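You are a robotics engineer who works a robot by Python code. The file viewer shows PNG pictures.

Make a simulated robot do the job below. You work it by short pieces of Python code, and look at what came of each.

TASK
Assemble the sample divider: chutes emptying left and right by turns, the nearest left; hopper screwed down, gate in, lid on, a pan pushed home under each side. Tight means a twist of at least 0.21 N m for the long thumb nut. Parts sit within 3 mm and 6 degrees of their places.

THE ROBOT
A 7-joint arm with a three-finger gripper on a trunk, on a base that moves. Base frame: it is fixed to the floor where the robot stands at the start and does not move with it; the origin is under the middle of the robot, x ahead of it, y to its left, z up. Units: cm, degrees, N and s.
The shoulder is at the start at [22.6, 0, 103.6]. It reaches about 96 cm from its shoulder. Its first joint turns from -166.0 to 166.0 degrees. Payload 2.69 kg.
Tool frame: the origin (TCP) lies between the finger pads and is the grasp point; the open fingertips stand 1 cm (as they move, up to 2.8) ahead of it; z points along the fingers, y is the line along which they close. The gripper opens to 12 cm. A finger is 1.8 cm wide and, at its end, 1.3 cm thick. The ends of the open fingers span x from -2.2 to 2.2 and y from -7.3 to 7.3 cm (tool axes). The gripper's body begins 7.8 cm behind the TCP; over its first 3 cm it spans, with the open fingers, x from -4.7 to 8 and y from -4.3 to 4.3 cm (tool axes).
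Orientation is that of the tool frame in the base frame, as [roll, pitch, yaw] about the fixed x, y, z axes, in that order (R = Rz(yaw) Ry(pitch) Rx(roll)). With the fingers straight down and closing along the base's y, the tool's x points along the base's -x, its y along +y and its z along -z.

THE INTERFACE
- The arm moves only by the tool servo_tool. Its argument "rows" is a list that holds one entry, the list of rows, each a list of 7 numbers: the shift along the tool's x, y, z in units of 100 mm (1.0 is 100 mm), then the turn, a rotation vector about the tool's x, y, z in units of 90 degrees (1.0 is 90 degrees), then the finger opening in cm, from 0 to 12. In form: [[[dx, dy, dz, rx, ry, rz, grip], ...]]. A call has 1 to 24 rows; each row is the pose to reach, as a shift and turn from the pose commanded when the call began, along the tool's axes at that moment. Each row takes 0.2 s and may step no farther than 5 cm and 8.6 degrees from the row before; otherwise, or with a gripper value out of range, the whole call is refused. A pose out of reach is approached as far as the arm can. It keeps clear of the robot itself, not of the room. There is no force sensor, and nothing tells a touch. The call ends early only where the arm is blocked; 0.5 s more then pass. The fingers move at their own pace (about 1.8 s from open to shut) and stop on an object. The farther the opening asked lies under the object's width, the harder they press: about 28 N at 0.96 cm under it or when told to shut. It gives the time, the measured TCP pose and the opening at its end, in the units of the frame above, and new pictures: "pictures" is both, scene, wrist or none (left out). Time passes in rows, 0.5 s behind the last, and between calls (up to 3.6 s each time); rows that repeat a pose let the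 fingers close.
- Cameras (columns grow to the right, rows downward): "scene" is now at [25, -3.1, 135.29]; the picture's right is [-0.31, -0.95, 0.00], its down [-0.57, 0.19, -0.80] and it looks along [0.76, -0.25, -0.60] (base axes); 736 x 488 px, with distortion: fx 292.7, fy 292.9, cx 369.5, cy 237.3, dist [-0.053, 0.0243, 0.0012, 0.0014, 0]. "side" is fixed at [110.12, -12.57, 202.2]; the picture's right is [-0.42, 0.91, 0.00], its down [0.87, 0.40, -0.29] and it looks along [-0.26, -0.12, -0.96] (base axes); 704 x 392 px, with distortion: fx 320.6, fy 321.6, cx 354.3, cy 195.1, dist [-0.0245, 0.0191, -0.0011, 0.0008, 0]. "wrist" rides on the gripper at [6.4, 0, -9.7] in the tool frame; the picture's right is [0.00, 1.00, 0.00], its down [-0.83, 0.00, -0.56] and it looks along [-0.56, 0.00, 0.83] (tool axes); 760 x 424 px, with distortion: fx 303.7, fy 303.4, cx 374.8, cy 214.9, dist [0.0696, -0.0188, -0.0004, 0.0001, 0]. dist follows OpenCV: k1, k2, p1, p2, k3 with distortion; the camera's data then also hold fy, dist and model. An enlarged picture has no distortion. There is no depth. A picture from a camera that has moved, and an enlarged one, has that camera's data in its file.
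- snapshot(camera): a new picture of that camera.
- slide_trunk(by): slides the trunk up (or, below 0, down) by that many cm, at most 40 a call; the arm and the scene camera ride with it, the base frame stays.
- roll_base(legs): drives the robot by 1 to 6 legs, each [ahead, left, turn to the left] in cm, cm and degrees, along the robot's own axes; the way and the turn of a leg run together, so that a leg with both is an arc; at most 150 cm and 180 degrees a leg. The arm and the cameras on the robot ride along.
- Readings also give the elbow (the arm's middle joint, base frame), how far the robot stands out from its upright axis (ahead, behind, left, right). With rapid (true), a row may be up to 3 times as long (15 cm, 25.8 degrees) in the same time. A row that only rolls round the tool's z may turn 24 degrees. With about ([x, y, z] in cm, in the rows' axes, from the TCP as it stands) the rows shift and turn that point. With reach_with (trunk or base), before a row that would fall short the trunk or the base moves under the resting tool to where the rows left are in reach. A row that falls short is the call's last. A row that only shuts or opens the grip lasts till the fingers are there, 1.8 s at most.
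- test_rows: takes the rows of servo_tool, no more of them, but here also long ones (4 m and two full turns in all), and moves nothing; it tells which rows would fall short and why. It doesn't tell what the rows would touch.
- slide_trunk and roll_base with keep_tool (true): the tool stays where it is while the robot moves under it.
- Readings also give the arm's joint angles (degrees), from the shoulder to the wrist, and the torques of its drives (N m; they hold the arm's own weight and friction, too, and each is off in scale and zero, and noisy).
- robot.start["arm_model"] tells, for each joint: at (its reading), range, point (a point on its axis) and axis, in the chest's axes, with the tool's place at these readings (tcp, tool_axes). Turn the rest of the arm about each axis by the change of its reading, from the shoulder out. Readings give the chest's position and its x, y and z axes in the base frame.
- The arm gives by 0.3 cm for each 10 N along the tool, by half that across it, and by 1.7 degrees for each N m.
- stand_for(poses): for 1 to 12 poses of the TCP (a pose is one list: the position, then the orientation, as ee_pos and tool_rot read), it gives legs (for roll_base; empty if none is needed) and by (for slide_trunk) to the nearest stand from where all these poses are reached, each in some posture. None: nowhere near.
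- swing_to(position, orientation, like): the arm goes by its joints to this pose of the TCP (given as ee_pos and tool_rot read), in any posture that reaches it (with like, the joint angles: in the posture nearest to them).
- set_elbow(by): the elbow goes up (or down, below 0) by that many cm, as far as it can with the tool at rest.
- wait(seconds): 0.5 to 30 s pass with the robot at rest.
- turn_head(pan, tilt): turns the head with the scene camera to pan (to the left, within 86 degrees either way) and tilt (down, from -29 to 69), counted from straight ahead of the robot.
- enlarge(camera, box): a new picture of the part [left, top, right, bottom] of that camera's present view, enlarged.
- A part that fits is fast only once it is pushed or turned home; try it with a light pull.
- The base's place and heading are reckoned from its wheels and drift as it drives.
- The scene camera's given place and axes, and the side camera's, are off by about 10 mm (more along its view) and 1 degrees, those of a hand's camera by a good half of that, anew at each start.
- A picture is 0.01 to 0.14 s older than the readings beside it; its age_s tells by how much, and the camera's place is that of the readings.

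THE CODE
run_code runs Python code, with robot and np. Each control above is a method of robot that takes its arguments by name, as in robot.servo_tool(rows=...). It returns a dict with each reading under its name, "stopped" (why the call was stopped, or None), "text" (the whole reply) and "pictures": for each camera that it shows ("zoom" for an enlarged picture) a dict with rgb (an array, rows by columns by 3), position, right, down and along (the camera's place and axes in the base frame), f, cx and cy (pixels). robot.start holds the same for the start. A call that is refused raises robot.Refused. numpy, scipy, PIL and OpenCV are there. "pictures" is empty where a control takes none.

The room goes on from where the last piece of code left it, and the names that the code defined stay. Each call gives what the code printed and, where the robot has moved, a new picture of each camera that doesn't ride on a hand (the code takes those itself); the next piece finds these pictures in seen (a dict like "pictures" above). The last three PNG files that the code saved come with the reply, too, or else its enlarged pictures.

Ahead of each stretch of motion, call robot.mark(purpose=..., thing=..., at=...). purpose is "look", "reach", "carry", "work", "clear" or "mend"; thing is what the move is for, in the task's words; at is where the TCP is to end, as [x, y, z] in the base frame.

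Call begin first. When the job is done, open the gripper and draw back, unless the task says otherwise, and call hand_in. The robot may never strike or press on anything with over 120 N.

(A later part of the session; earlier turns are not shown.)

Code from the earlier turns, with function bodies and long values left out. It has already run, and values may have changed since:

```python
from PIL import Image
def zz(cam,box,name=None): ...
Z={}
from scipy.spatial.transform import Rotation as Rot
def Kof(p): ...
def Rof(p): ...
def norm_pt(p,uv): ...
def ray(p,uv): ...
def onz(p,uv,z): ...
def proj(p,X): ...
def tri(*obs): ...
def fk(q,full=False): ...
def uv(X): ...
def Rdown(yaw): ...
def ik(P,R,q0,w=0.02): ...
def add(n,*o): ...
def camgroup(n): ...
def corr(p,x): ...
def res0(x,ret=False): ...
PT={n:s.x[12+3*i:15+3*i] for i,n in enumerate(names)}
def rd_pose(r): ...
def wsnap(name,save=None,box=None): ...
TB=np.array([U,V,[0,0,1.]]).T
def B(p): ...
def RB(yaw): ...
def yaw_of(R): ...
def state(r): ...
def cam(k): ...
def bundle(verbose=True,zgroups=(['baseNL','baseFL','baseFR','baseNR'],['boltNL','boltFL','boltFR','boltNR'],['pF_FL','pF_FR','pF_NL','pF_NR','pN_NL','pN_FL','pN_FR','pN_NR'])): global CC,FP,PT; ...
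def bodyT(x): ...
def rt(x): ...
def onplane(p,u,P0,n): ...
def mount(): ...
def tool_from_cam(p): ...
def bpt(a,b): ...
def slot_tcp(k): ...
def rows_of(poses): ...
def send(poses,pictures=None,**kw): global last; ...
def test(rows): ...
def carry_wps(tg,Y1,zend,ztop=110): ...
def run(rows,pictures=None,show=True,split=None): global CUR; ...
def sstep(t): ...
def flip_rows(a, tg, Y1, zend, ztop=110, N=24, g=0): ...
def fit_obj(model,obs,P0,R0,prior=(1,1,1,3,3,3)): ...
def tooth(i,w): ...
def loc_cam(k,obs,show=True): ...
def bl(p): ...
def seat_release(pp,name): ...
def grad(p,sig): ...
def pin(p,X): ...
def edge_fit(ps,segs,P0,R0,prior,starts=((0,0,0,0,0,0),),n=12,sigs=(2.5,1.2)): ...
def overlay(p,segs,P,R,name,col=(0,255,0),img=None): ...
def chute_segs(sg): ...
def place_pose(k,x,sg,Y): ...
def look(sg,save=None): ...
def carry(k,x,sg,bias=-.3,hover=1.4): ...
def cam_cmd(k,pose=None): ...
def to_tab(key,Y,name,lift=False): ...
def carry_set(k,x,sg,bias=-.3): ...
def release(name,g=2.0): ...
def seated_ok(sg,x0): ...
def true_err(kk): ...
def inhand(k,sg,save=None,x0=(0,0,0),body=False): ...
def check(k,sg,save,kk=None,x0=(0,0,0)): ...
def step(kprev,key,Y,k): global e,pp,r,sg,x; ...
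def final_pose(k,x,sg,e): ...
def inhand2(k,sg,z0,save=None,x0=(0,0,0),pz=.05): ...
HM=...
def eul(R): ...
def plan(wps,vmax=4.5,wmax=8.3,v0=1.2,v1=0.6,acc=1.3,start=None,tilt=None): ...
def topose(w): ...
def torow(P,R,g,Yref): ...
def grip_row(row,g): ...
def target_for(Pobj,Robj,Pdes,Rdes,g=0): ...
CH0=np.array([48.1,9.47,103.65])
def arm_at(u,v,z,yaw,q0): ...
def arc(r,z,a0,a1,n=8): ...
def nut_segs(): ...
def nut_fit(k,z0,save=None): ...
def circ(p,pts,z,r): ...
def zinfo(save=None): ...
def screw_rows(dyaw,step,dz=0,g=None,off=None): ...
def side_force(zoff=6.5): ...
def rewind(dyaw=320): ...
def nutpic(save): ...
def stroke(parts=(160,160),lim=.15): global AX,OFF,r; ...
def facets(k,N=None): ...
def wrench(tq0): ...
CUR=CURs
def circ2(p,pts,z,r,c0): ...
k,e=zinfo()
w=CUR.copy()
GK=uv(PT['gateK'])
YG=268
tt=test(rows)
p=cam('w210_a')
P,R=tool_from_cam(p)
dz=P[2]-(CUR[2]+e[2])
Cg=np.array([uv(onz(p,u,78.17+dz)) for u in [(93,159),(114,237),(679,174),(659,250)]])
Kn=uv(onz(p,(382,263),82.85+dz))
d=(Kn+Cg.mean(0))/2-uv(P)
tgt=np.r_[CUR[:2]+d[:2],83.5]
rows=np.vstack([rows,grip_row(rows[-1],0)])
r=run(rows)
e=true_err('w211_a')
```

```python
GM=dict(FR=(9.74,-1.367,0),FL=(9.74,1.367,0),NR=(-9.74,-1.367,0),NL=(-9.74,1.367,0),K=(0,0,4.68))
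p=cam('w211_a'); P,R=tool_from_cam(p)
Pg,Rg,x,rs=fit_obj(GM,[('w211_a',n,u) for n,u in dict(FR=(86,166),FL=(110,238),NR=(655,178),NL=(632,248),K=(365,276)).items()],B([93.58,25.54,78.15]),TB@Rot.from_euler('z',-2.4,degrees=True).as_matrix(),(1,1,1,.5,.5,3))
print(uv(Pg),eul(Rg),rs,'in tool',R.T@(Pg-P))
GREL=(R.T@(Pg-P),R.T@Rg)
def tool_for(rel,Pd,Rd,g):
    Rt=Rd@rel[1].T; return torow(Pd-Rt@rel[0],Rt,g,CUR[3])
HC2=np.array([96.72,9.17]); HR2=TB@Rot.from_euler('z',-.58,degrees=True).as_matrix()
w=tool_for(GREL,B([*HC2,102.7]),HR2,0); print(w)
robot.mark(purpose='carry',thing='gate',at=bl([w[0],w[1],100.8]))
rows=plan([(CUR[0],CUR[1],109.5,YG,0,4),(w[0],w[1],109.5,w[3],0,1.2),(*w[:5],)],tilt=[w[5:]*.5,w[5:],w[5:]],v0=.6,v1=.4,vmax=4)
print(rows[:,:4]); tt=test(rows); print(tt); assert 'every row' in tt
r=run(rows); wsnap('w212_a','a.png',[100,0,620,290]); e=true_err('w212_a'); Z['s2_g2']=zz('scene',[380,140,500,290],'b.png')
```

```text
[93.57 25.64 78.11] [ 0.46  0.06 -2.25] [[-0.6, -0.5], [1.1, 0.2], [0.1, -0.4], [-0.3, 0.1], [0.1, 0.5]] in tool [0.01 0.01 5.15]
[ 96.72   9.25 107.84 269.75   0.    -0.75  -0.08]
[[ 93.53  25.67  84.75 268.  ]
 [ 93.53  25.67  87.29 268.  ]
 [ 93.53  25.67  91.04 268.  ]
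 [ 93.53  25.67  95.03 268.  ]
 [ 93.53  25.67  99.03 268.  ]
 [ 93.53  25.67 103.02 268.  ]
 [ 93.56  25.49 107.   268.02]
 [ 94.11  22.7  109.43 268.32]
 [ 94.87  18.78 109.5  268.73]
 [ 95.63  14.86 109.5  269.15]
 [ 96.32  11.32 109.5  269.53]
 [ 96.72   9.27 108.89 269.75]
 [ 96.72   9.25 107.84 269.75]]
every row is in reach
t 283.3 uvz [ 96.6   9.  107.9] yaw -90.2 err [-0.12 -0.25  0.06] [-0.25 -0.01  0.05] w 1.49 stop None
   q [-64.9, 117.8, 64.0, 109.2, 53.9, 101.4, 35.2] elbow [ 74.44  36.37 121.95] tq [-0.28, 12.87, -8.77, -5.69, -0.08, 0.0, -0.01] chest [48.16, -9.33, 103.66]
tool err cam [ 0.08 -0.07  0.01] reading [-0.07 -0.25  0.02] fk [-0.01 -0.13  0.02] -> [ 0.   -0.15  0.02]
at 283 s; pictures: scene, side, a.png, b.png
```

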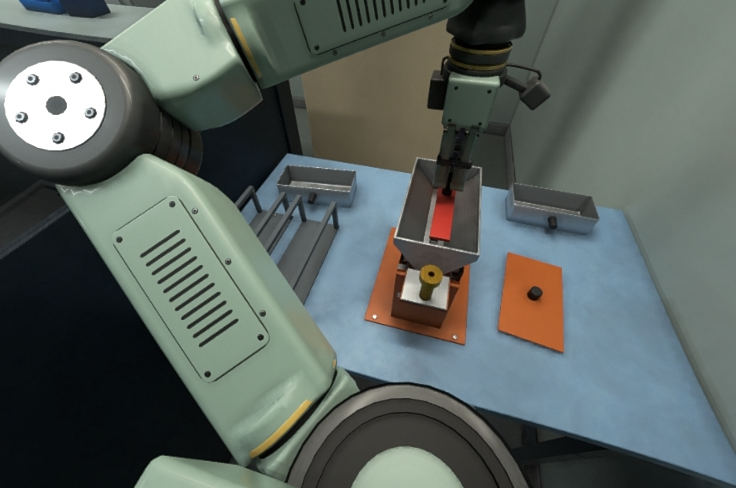

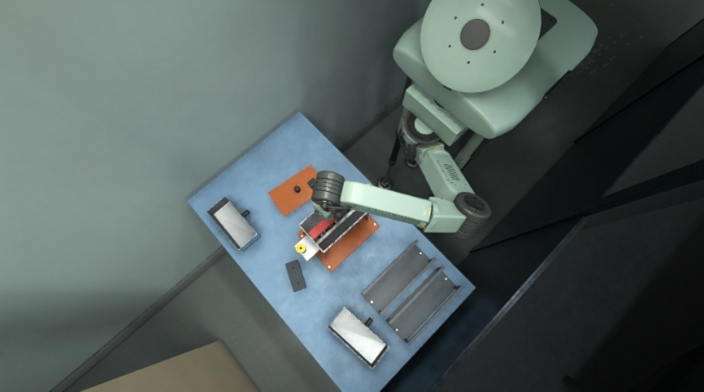

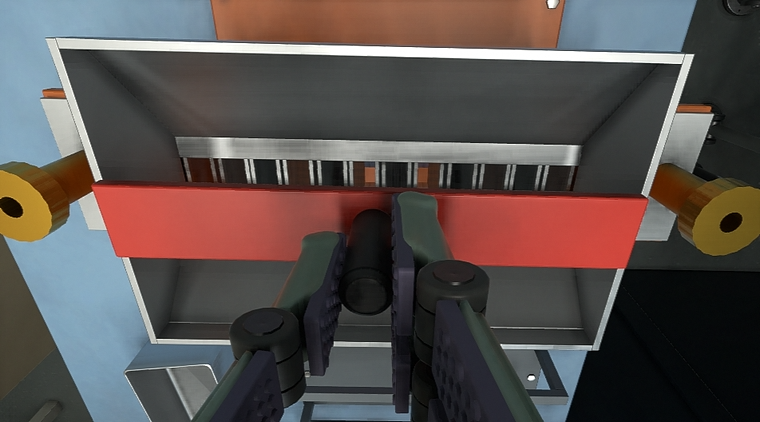

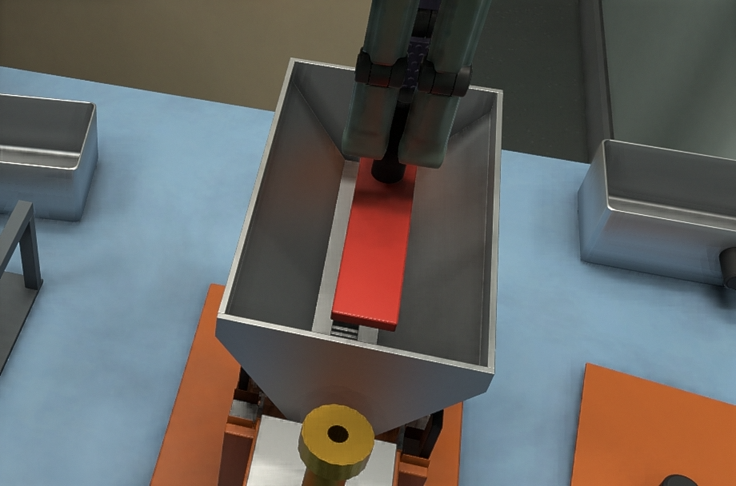

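```python
k='w212_a'; p=cam(k); P,R=tool_from_cam(p)
Pg,Rg,x,rs=fit_obj(GM,[(k,n,u) for n,u in dict(FR=(92,186),FL=(117,256),NR=(648,200),NL=(626,268),K=(366,295)).items()],P+R@GREL[0],R@GREL[1],(1,1,1,.7,.7,3)); print('gate',uv(Pg),eul(Rg),rs)
Ph,Rh,x,rs=fit_obj(HM,[(k,n,u) for n,u in dict(FR=(47,37),NR=(694,54),FL=(151,344),NL=(598,350)).items()],B([*HC2,95.03]),HR2,(1,1,.3,.3,.3,3)); print('hopper',uv(Ph),eul(Rh),rs)
nh=Rh[:,0]
print('ledge',[ (Rh.T@(onplane(p,u,Ph+nh*s*10.03,nh)-Ph)) for u,s in [((176,137),1),((180,156),1),((581,146),-1),((578,166),-1)]])
```

```text
gate [ 96.78   9.1  102.69] [-0.27  0.03 -0.7 ] [[0.2, -0.5], [-0.0, 0.7], [0.5, -0.3], [-0.6, 0.2], [-0.1, 0.1]]
hopper [96.77  9.32 95.07] [ 0.22 -0.17 -0.53] [[0.0, 1.2], [0.6, 0.0], [-0.8, -2.0], [-0.1, -0.3]]
ledge [array([10.03, -1.61, -0.1 ]), array([10.03, -0.71, -0.06]), array([-10.03,  -1.6 ,  -0.24]), array([-10.03,  -0.67,  -0.04])]
at 283 s; pictures: none, as the robot has not moved
```

```python
w=CUR.copy(); w[1]+=.17; w[3]+=.12; w[5]+=.2; zend=CUR[2]-(102.69-95.5)
rows=plan([(w[0],w[1],w[2]-1.5,w[3],0,.3,.7),(w[0],w[1],zend+1,w[3],0,0,1.4),(w[0],w[1],zend,w[3],0,0,.5)],tilt=[w[5:]]*3,v0=.4,v1=.25)
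r=run(rows); wsnap('w213_a','a.png',[100,0,620,290]); e=true_err('w213_a'); Z['s2_g3']=zz('scene',[400,170,480,260],'b.png')
```

```text
t 285.2 uvz [ 96.7    9.48 100.76] yaw -90.2 err [-0.02  0.07  0.11] [-0.45 -0.02 -0.07] w 1.49 stop None
   q [-65.9, 112.9, 69.9, 116.9, 60.0, 95.3, 33.3] elbow [ 74.78  37.87 118.66] tq [0.57, 13.23, -8.06, -4.41, -0.05, 0.09, -0.02] chest [48.14, -9.33, 103.67]
tool err cam [ 0.08  0.01 -0.01] reading [0.03 0.07 0.07] fk [0.02 0.04 0.07] -> [0.04 0.04 0.04]
at 285 s; pictures: scene, side, a.png, b.png
```

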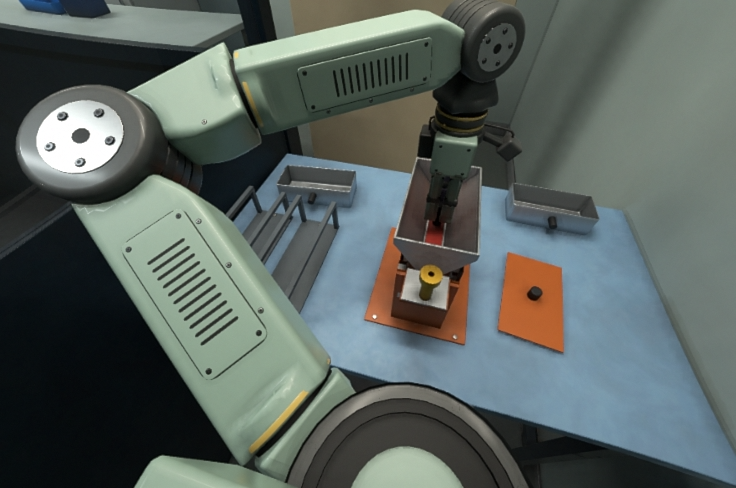

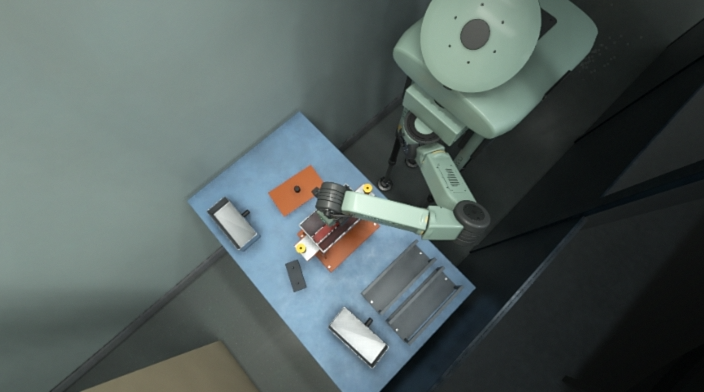

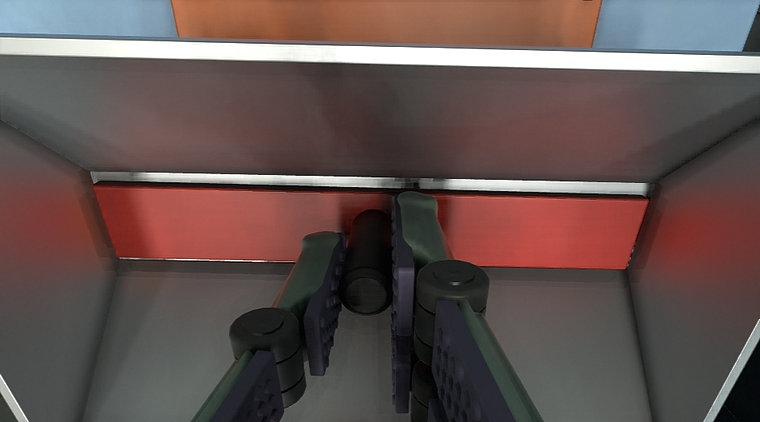

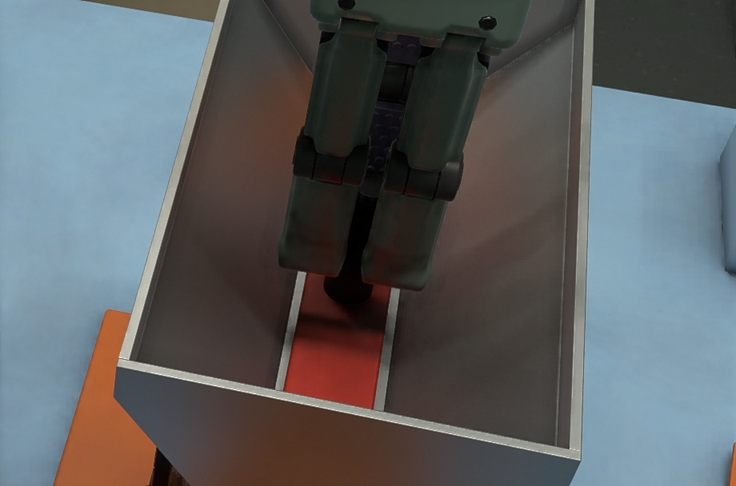

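```python
w=CUR.copy(); w[2]-=.1
robot.mark(purpose='clear',thing='gate',at=bl([w[0],w[1],106]))
r=run(np.array([w,grip_row(w,2.9)]),show=False); wsnap('w214_a','a.png',[100,0,620,290])
def clearance(q,top=101.6):
    P,R,pts,ax=fk(q,True); pts=pts+CH0
    def dbox(X): 
        d1=np.linalg.norm(np.maximum(np.abs(X-[96.72,9.17,top-5])-[10.5,6.1,5],0),axis=1)
        d2=np.min([np.linalg.norm(np.maximum(np.abs(X-[u_,9.15,95])-[1.5,1.5,5.8],0),axis=1) for u_ in (82.2,111.2)],0)
        d3=np.linalg.norm(np.maximum(np.abs(X-[96.72,9.17,top])-[1.2,1.2,2.2 if top>101.7 else 0],0),axis=1)
        return np.minimum(np.minimum(d1,d2),d3)
    t=np.linspace(0,1,30)[:,None]; fa=pts[5]-ax[4]*36*t
    return dict(fore=round(float((dbox(fa)-np.where(t[:,0]>.6,4.8,3.8)).min()),1),upper=round(float(dbox(pts[1]+ax[2]*36*t).min()-5.2),1),elbow=round(float(dbox(pts[3][None])[0]-7.5),1),wrist=round(float(dbox(pts[5]+R[:,2]*12*t).min()-5.2),1))
LK=uv(PT['lidK']); YL=270-7.8
robot.mark(purpose='reach',thing='lid',at=bl([LK[0],LK[1],81.6]))
rows=plan([(CUR[0],CUR[1],106,CUR[3],2.9,1.5),(LK[0],-9,105.5,YL,4,5),(LK[0],LK[1],97,YL,4.2,2),(LK[0],LK[1],89,YL,4.2)],tilt=[(0,0)]*4,v0=.7,v1=.5)
print(rows[:,:5]); tt=robot.test_rows(rows=rows_of([topose(w) for w in rows])); print(tt); assert 'every row' in tt['text']
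r=run(rows); print(clearance(r['joint angles'])); wsnap('w215_a','b.png',[100,0,620,290]); e=true_err('w215_a')
```

```text
[[ 96.72   9.42 101.83 269.87   2.9 ]
 [ 96.72   9.42 104.32 269.87   2.9 ]
 [ 96.86   6.83 105.93 268.79   3.05]
 [ 97.09   2.51 105.81 266.99   3.31]
 [ 97.32  -1.82 105.69 265.19   3.57]
 [ 97.54  -6.13 105.37 263.45   3.83]
 [ 97.68  -9.9  103.33 262.37   4.03]
 [ 97.7  -12.4   99.82 262.2    4.13]
 [ 97.7  -14.03  95.87 262.2    4.2 ]
 [ 97.7  -14.08  92.38 262.2    4.2 ]
 [ 97.7  -14.08  90.08 262.2    4.2 ]
 [ 97.7  -14.08  89.   262.2    4.2 ]]
{'stopped': None, 'text': 'every row is in reach', 'every row is in reach': '', 'pictures': {}}
t 288.8 uvz [ 97.7  -14.23  89.03] yaw -97.9 err [ 0.   -0.15  0.03] [-0.03 -0.2  -0.1 ] w 4.25 stop None
   q [-25.7, 104.9, 86.8, 110.4, 75.1, 87.8, 13.0] elbow [ 91.    21.42 112.85] tq [-0.35, 16.09, -10.28, -2.54, -0.09, -0.05, 0.05] chest [48.16, -9.34, 103.66]
{'fore': 7.1, 'upper': 6.3, 'elbow': 5.5, 'wrist': 12.1}
tool err cam [ 0.08 -0.22  0.01] reading [ 0.05 -0.15 -0.01] fk [ 0.07 -0.12 -0.  ] -> [ 0.06 -0.16 -0.  ]
at 289 s; pictures: scene, side, a.png, b.png
```

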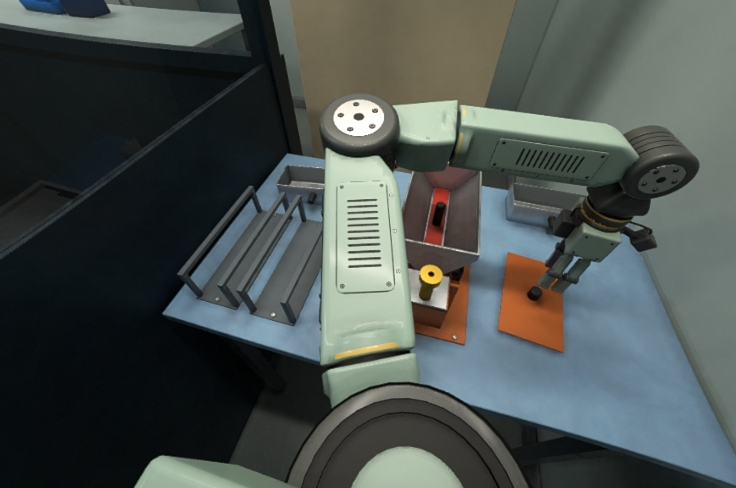

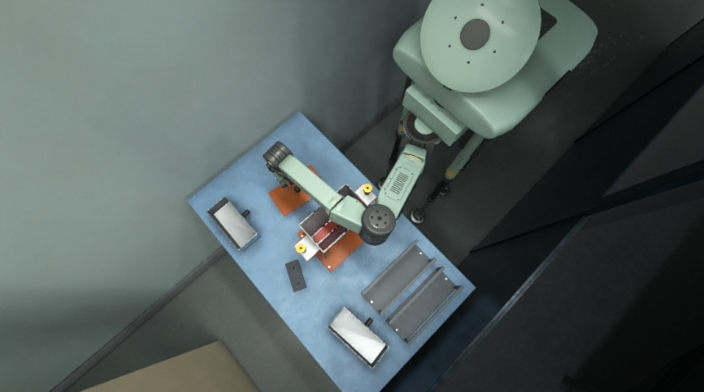

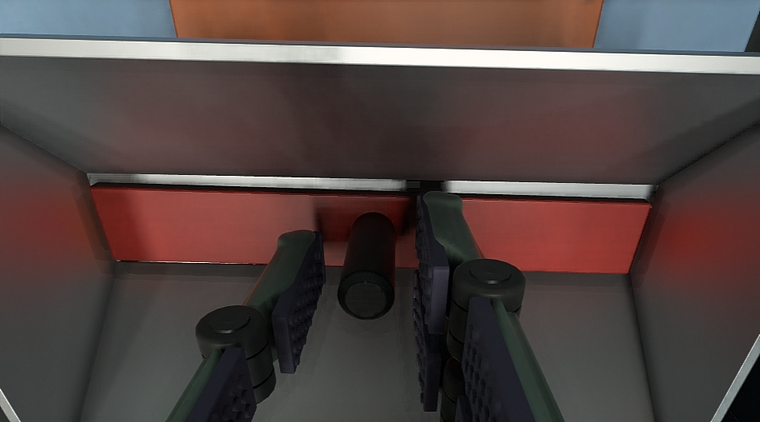

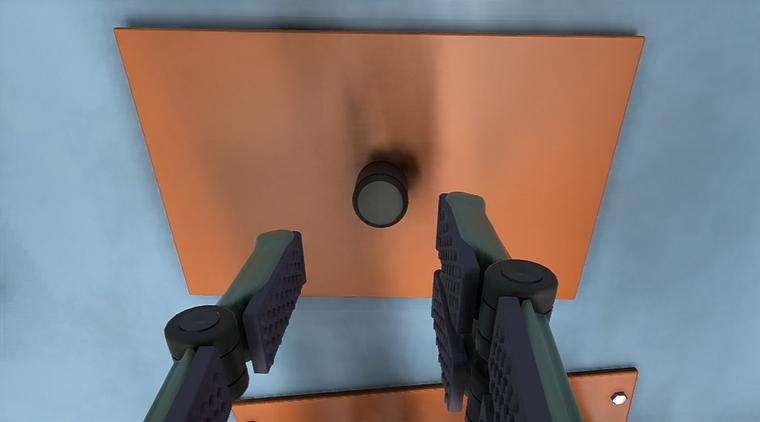

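```python
k='w215_a'; p=cam(k); P,R=tool_from_cam(p)
zl=uv(PT['lidNR'])[2]*.25+uv(PT['lidNL'])[2]*.25+uv(PT['lidFR'])[2]*.25+uv(PT['lidFL'])[2]*.25
Cl=np.array([uv(onz(p,u,zl)) for u in [(114,28),(189,294),(645,37),(575,298)]]); Kn=uv(onz(p,(380,203),80.6)); print(zl,Cl,Cl.mean(0),Kn,uv(P))
print('len',np.linalg.norm(Cl[0]-Cl[2]),np.linalg.norm(Cl[1]-Cl[3]),'wid',np.linalg.norm(Cl[0]-Cl[1]),np.linalg.norm(Cl[2]-Cl[3]),'yaw',np.degrees(np.arctan2(*(Cl[0]+Cl[1]-Cl[2]-Cl[3])[[1,0]])),'knob dia',np.linalg.norm(onz(p,(352,200),80.4)-onz(p,(408,201),80.4)))
LT=(Kn+Cl.mean(0))/2-uv(P)+CUR[:3]+e; print('knob',LT)
r=robot.set_elbow(by=7); last=r; state(r); print(clearance(r['joint angles']))
```

```text
78.53085002838915 [[107.14 -21.57  78.53]
 [108.82  -9.51  78.53]
 [ 86.53 -18.8   78.53]
 [ 88.12  -6.77  78.53]] [ 97.65 -14.16  78.53] [ 97.68 -14.08  80.6 ] [ 97.77 -14.3   89.01]
len 20.79328879636198 20.882271265216445 wid 12.171023144412148 12.132821955305452 yaw -7.598689693588042 knob dia 2.421452443407833
knob [ 97.66 -14.06  79.56]
t 289.7 uvz [ 97.67 -14.22  89.08] yaw -97.9 err [-0.03 -0.14  0.08] [-0.04 -0.3  -0.1 ] w 4.25 stop None
   q [-25.6, 115.9, 94.6, 110.5, 67.1, 77.2, 16.6] elbow [ 88.91  20.27 118.94] tq [-0.5, 15.17, -9.28, -3.82, -0.1, -0.04, 0.05] chest [48.08, -9.48, 103.6]
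{'fore': 10.7, 'upper': 9.4, 'elbow': 10.7, 'wrist': 12.0}
at 290 s; pictures: scene, side
```

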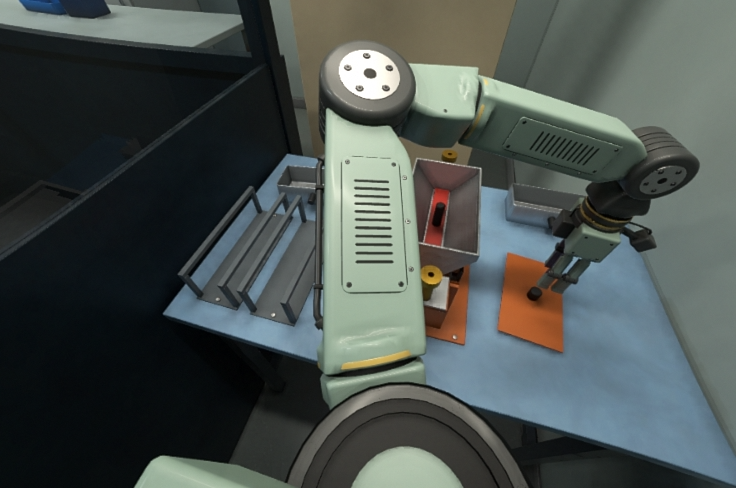

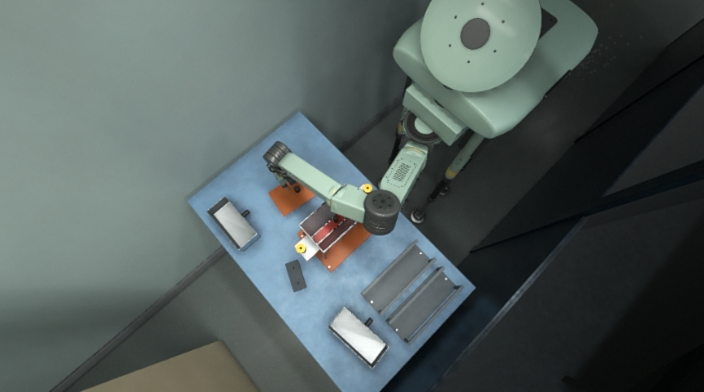

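```python
tgt=np.r_[LT[0]-.03,LT[1]+.08,81.62]; YL=270-7.6
rows=plan([(tgt[0],tgt[1],85,YL,4.0,.5),(*tgt,YL,3.5)],v0=.6,vmax=1.8,v1=.35); rows=np.vstack([rows,grip_row(rows[-1],1.0)])
r=run(rows); print(clearance(r['joint angles'])); wsnap('w216_a','a.png',[0,0,760,424]); e=true_err('w216_a')
```

```text
t 292.0 uvz [ 97.43 -13.89  81.67] yaw -97.7 err [-0.2   0.09  0.05] [-0.09  0.11 -0.1 ] w 2.37 stop None
   q [-24.6, 106.8, 98.9, 112.3, 77.2, 75.7, 12.8] elbow [ 91.2   20.55 113.67] tq [0.3, 16.16, -9.94, -2.09, -0.16, -0.08, -0.04] chest [48.0, -9.6, 103.57]
{'fore': 4.1, 'upper': 6.7, 'elbow': 5.6, 'wrist': 11.8}
tool err cam [0.13 0.06 0.04] reading [-0.15  0.09  0.01] fk [0.05 0.02 0.16] -> [0.01 0.05 0.08]
at 292 s; pictures: scene, side, a.png
```

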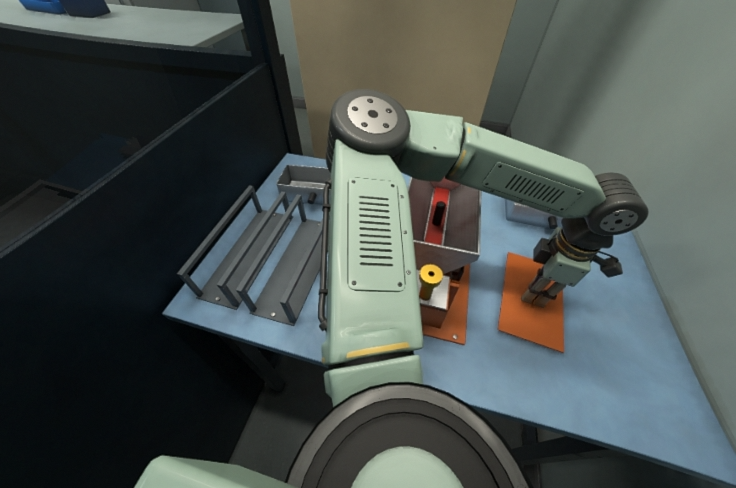

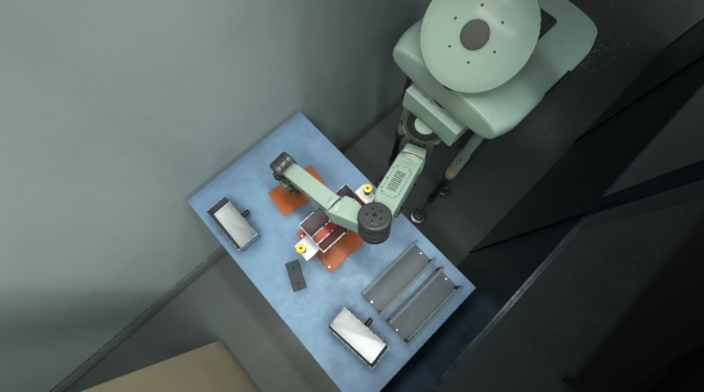

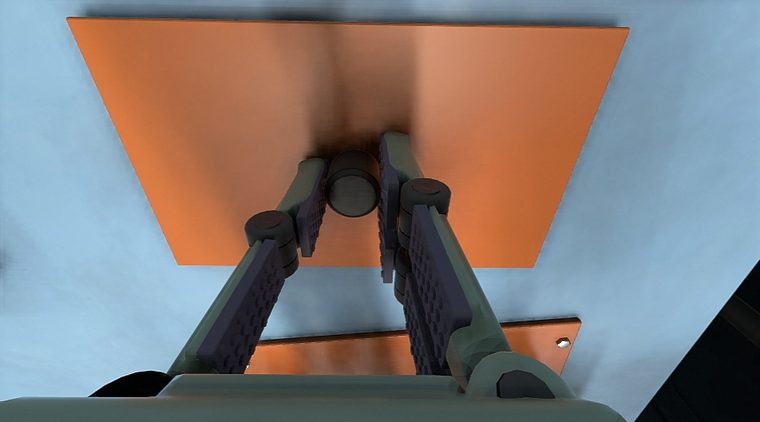

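```python
LM=dict(FR=(10.42,-6.075,0),FL=(10.42,6.075,0),NR=(-10.42,-6.075,0),NL=(-10.42,6.075,0),K=(0,0,2.07))
k='w216_a'; p=cam(k); P,R=tool_from_cam(p)
Pl,Rl,x,rs=fit_obj(LM,[(k,n,u) for n,u in dict(FR=(67,18),FL=(177,264),NR=(630,28),NL=(533,267),K=(352,193)).items()],B([97.66,-14.06,78.53]),TB@Rot.from_euler('z',-7.6,degrees=True).as_matrix(),(1,1,1,.5,.5,3))
print(uv(Pl),eul(Rl),rs,'in tool',R.T@(Pl-P)); LREL=(R.T@(Pl-P),R.T@Rl)
HC2=np.array([96.72,9.2]); w=tool_for(LREL,B([*HC2,103.3]),HR2,1.0); print(w)
robot.mark(purpose='carry',thing='lid',at=bl([w[0],w[1],105]))
rows=plan([(CUR[0],CUR[1],108,YL+2,1,5),(w[0],w[1],108,w[3],1,1.2),(*w[:5],)],tilt=[w[5:]*.5,w[5:],w[5:]],v0=.6,v1=.4,vmax=4)
print(rows[:,:4]); tt=test(rows); print(tt); assert 'every row' in tt
r=run(rows); wsnap('w217_a','a.png',[0,0,760,424]); e=true_err('w217_a'); Z['s2_l']=zz('scene',[380,140,500,290],'b.png'); Z['sd_l']=zz('side',[285,175,395,275],'c.png')
```

```text
[ 97.73 -14.05  78.47] [ 0.13  0.21 -7.62] [[-0.3, -0.4], [0.9, -0.0], [-0.4, 0.1], [0.2, 0.2], [0.1, 0.2]] in tool [ 0.12 -0.01  3.19]
[ 96.71   9.33 106.49 269.37   1.    -0.23   0.02]
[[ 97.63 -13.98  82.83 262.49]
 [ 97.63 -13.98  85.25 262.68]
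 [ 97.63 -13.98  88.86 262.95]
 [ 97.63 -13.98  92.75 263.24]
 [ 97.63 -13.98  96.64 263.54]
 [ 97.63 -13.98 100.54 263.83]
 [ 97.62 -13.86 104.43 264.15]
 [ 97.54 -11.7  107.47 264.85]
 [ 97.39  -7.88 108.   265.7 ]
 [ 97.24  -3.99 108.   266.53]
 [ 97.08  -0.1  108.   267.36]
 [ 96.93   3.8  108.   268.19]
 [ 96.8    7.25 108.   268.92]
 [ 96.72   9.29 107.49 269.36]
 [ 96.71   9.33 106.49 269.37]]
every row is in reach
t 295.4 uvz [ 96.71   9.21 106.55] yaw -90.9 err [-0.   -0.13  0.06] [ 0.13 -0.02 -0.27] w 2.37 stop None
   q [-60.2, 108.9, 60.6, 110.5, 60.4, 108.6, 30.4] elbow [ 77.38  36.94 116.62] tq [0.45, 14.98, -9.36, -4.84, -0.14, 0.02, -0.05] chest [48.11, -9.44, 103.57]
tool err cam [ 0.2  -0.06 -0.01] reading [ 0.05 -0.13  0.02] fk [ 0.13 -0.03  0.07] -> [ 0.13 -0.07  0.03]
at 295 s; pictures: scene, side, a.png, b.png, c.png
```

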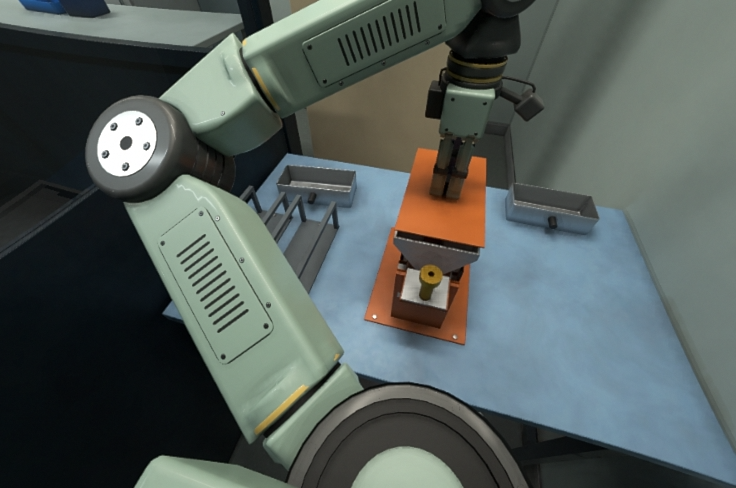

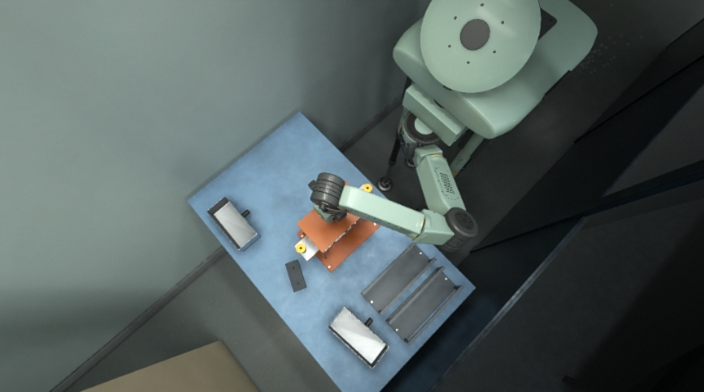

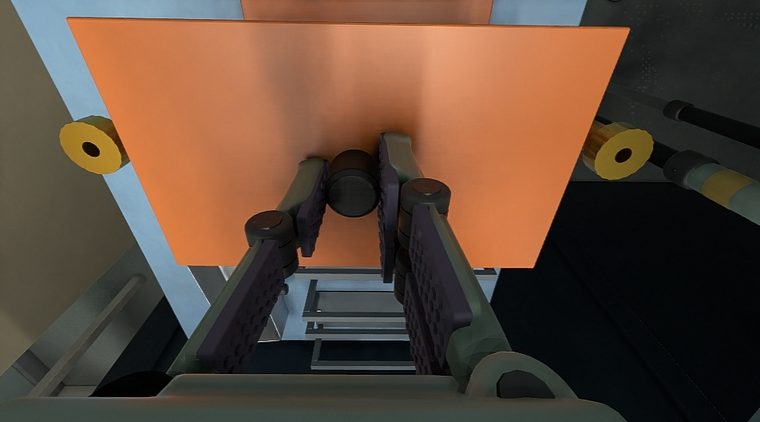

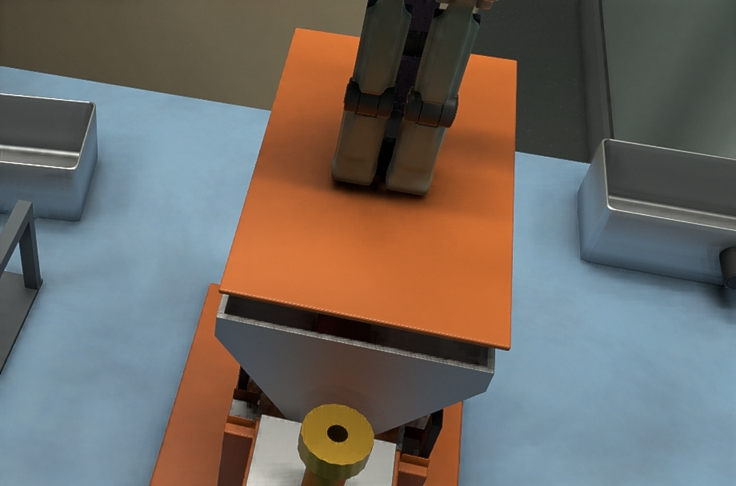

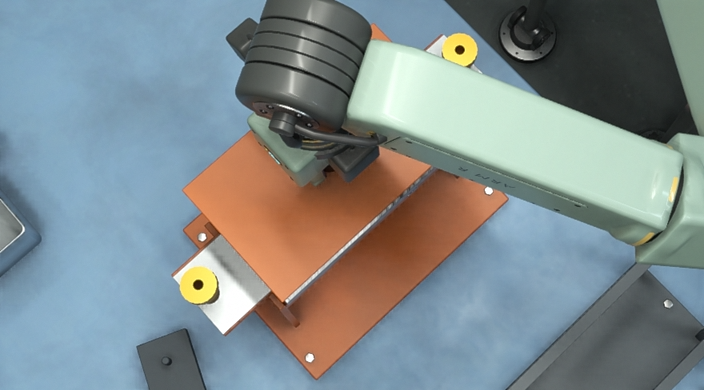

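```python
k='w217_a'; p=cam(k); P,R=tool_from_cam(p); dz=P[2]-(CUR[2]+e[2])
Pl,Rl,x,rs=fit_obj(LM,[(k,n,u) for n,u in dict(FR=(68,18),FL=(177,264),NR=(630,28),NL=(533,267),K=(352,193)).items()],P+R@LREL[0],R@LREL[1],(.3,.3,.1,.5,.5,3)); print('lid',uv(Pl),eul(Rl),rs)
a,b=uv(onz(p,(91,149),100.8+dz)),uv(onz(p,(623,155),100.8+dz)); print('nuts',a,b,(a+b)/2,np.linalg.norm(a-b),np.degrees(np.arctan2(*(a-b)[[1,0]])))
Ph,Rh,x,rs=fit_obj(HM,[('s2_g2',n,u) for n,u in dict(FL=(291,59),FR=(502,90),NL=(217,316),NR=(494,373)).items()],B([*HC2,95.03]),HR2,(1,1,.02,.2,.2,3)); print('scene hopper',uv(Ph),eul(Rh),rs)
Pl2,Rl2,x,rs=fit_obj(LM,[('s2_l',n,u) for n,u in dict(FL=(296,28),FR=(518,60),NL=(219,291),NR=(511,347)).items()],B([*HC2,103.33]),HR2,(1,1,.02,.2,.2,3)); print('scene lid',uv(Pl2),eul(Rl2),rs)
```

```text
lid [ 96.92   9.13 103.28] [ 0.01  0.12 -0.68] [[-0.4, -0.3], [1.1, -0.1], [-0.5, 0.1], [0.4, 0.4], [0.1, 0.1]]
nuts [111.33   9.03 100.76] [ 82.22   9.32 100.76] [ 96.78   9.17 100.76] 29.111727030184706 -0.5711199851509953
scene hopper [96.74  9.21 95.03] [-0.03  0.16 -0.49] [[0.7, -1.2], [-0.5, 0.0], [-0.2, 0.6], [0.1, -0.0]]
scene lid [ 96.92   9.09 103.33] [-0.19 -0.02 -0.64] [[0.3, -0.2], [-1.0, 0.2], [0.3, -0.9], [0.1, 1.0]]
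at 295 s; pictures: none, as the robot has not moved
```

```python
tq0=np.array(last['joint torques'])
w=CUR.copy(); w[0]-=.14; w[1]+=.07; w[3]+=.12
rows=np.array([w-[0,0,d_,0,0,0,0] for d_ in (.15,.45,.8,1.15,1.45,1.7)])
r=run(rows); print('wrench',wrench(tq0)); wsnap('w218_a','a.png',[0,0,760,424]); e=true_err('w218_a'); Z['s2_l2']=zz('scene',[380,140,500,290],'b.png'); print('lid top',CUR[2]+e[2]-3.19)
```

```text
t 296.8 uvz [ 96.58   9.32 105.01] yaw -90.9 err [ 0.   -0.08  0.22] [ 0.13  0.08 -0.39] w 2.37 stop None
   q [-62.5, 110.4, 63.2, 112.6, 59.8, 104.7, 31.6] elbow [ 76.16  37.62 117.78] tq [0.96, 13.02, -7.42, -5.17, 0.3, -0.26, 0.1] chest [48.09, -9.41, 103.62]
wrench [ 4.08  0.2  -5.46 -0.08  0.45 -0.15]
tool err cam [ 0.21 -0.04  0.2 ] reading [ 0.05 -0.08  0.18] fk [0.07 0.06 0.22] -> [ 0.11 -0.01  0.2 ]
lid top 101.80376953924879
at 297 s; pictures: scene, side, a.png, b.png
```

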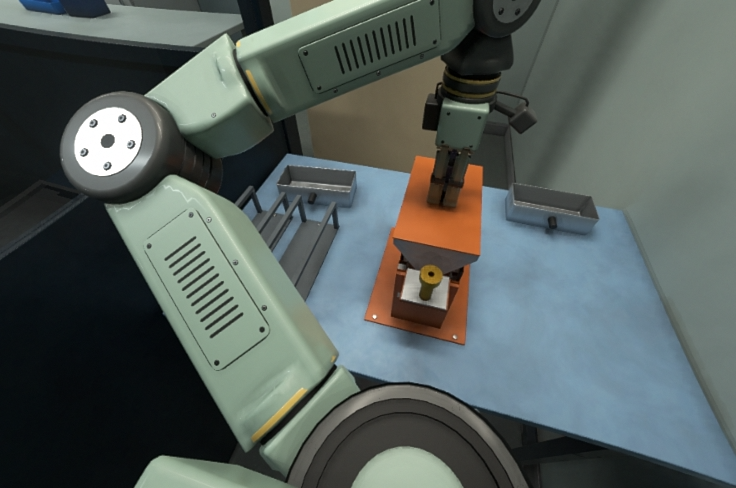

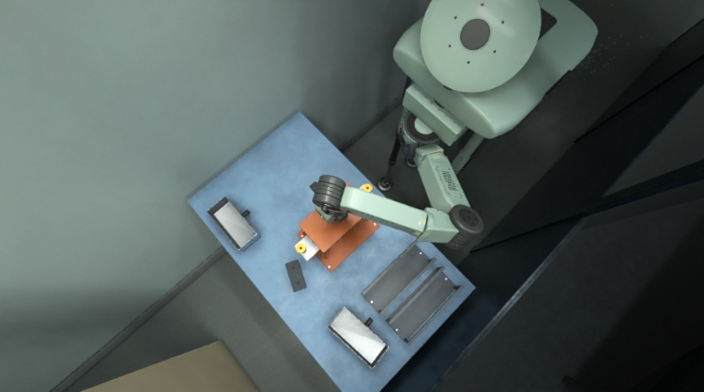

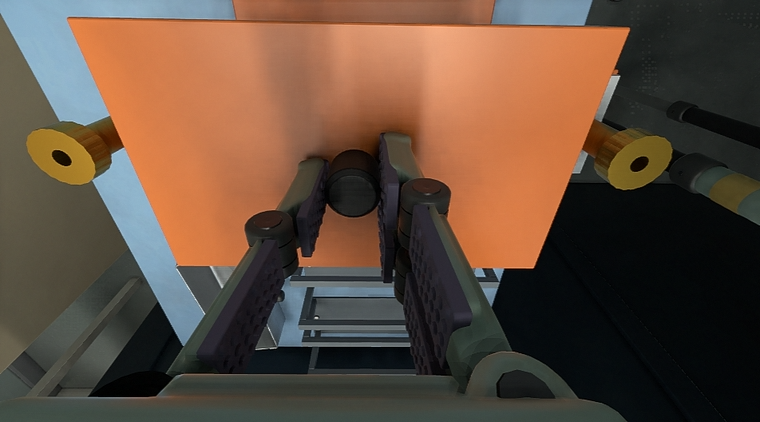

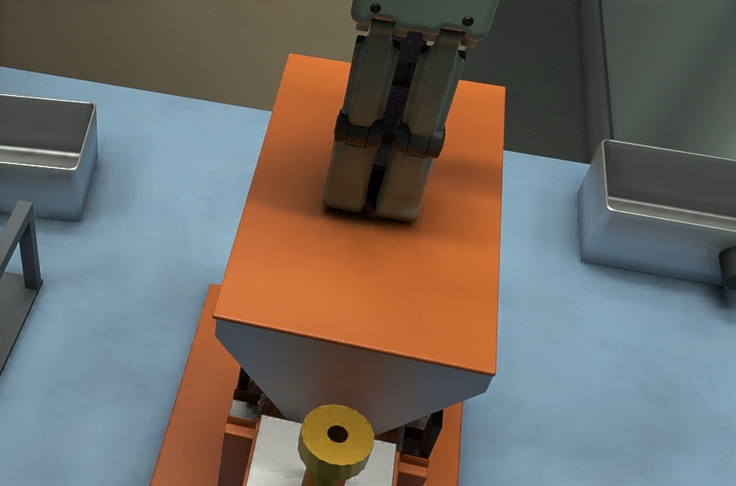

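```python
robot.mark(purpose='work',thing='lid',at=bl(CUR))
w=CUR.copy(); w[2]-=.3
r=run(np.array([w])); print('wrench',wrench(tq0)); wsnap('w_t'); e=true_err('w_t'); print('lid top',CUR[2]+e[2]-3.19)
robot.mark(purpose='clear',thing='lid',at=bl([w[0],w[1],109]))
w[2]+=.5; r=run(np.array([w,grip_row(w,4.0)]))
Z['s2_l3']=zz('scene',[380,140,500,290]); Z['s2_pR']=zz('scene',[495,172,610,245],'a.png'); Z['s2_pL']=zz('scene',[262,152,372,218],'b.png')
Z['sd_pR']=zz('side',[198,190,270,256],'c.png'); Z['sd_pL']=zz('side',[322,300,396,372])
```

```text
t 297.2 uvz [ 96.61   9.32 105.01] yaw -90.9 err [ 0.04 -0.09  0.52] [ 0.13  0.08 -0.39] w 2.37 stop None
   q [-62.4, 110.3, 63.3, 112.5, 59.9, 104.7, 31.7] elbow [ 76.33  37.57 117.43] tq [0.86, 11.29, -5.41, -2.78, -0.13, -0.07, -0.03] chest [48.1, -9.43, 103.67]
wrench [  0.47  -0.05 -13.69  -0.12   0.06  -0.02]
tool err cam [-0.7  -0.35  0.97] reading [ 0.09 -0.09  0.48] fk [0.15 0.06 0.46] -> [-0.12 -0.11  0.62]
lid top 101.92169987074446
t 298.1 uvz [ 96.61   9.31 105.  ] yaw -90.3 err [ 0.04 -0.1   0.01] [ 0.03 -0.01  0.21] w 3.95 stop None
   q [-62.5, 110.4, 63.3, 112.6, 59.8, 104.6, 31.2] elbow [ 76.42  37.2  117.73] tq [-0.03, 12.84, -7.96, -3.7, -0.16, 0.08, -0.04] chest [48.13, -9.44, 103.64]
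at 298 s; pictures: scene, side, a.png, b.png, c.png
```

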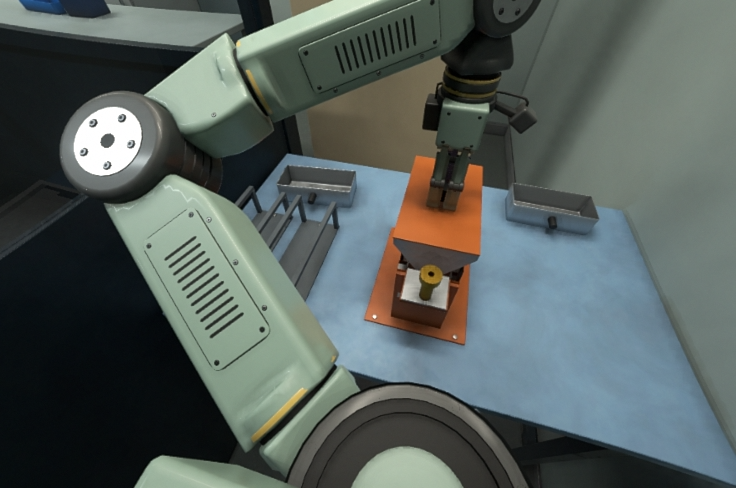

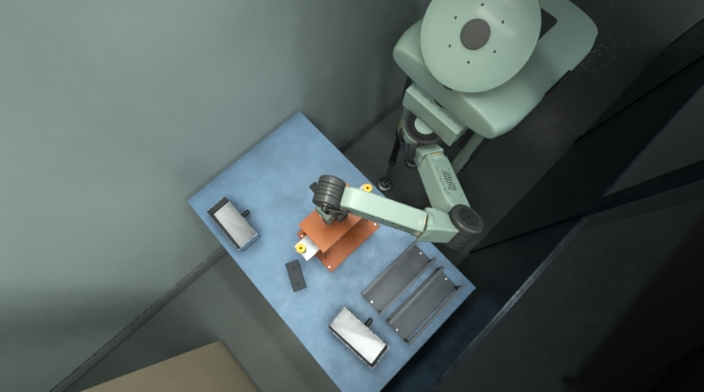

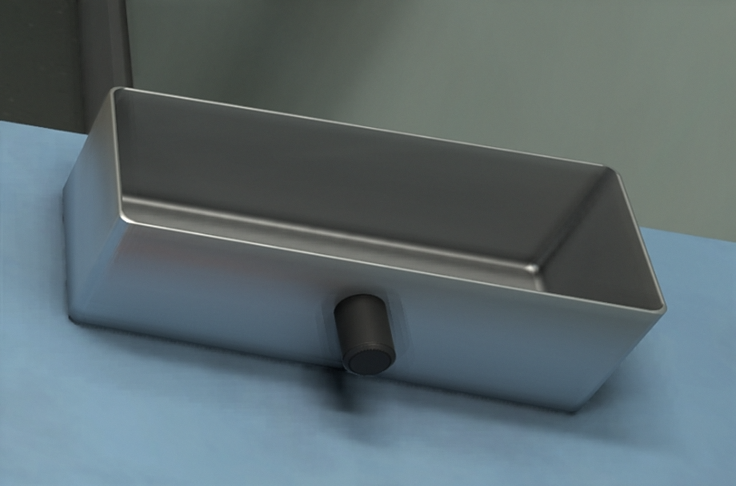

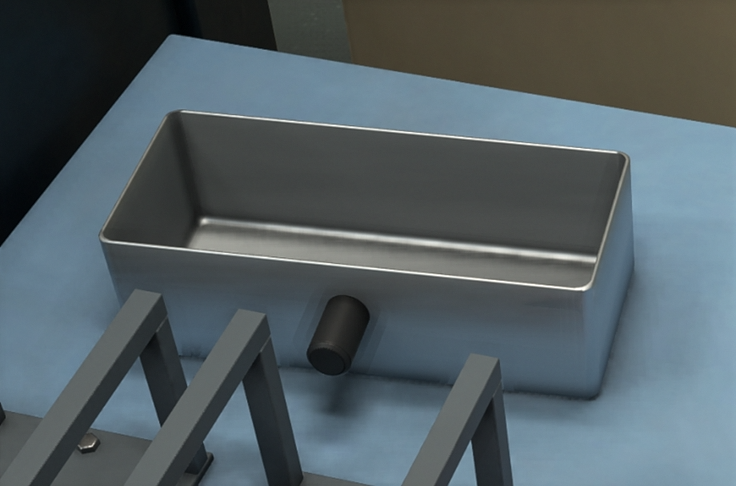

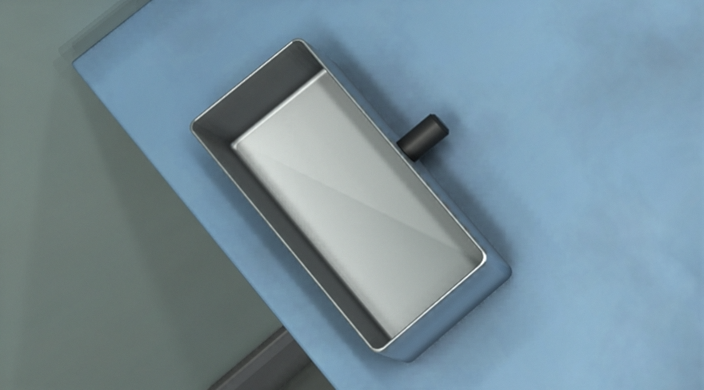

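```python
Image.fromarray(Z['sd_pL']['rgb']).save('a.png')
Image.fromarray(Z['w5_full']['rgb']).crop((490,120,760,290)).resize((1080,680),Image.LANCZOS).save('b.png')
Image.fromarray(Z['w4_full']['rgb']).crop((0,150,240,280)).resize((960,520),Image.LANCZOS).save('c.png')
```

```text
at 298 s; pictures: a.png, b.png, c.png
```

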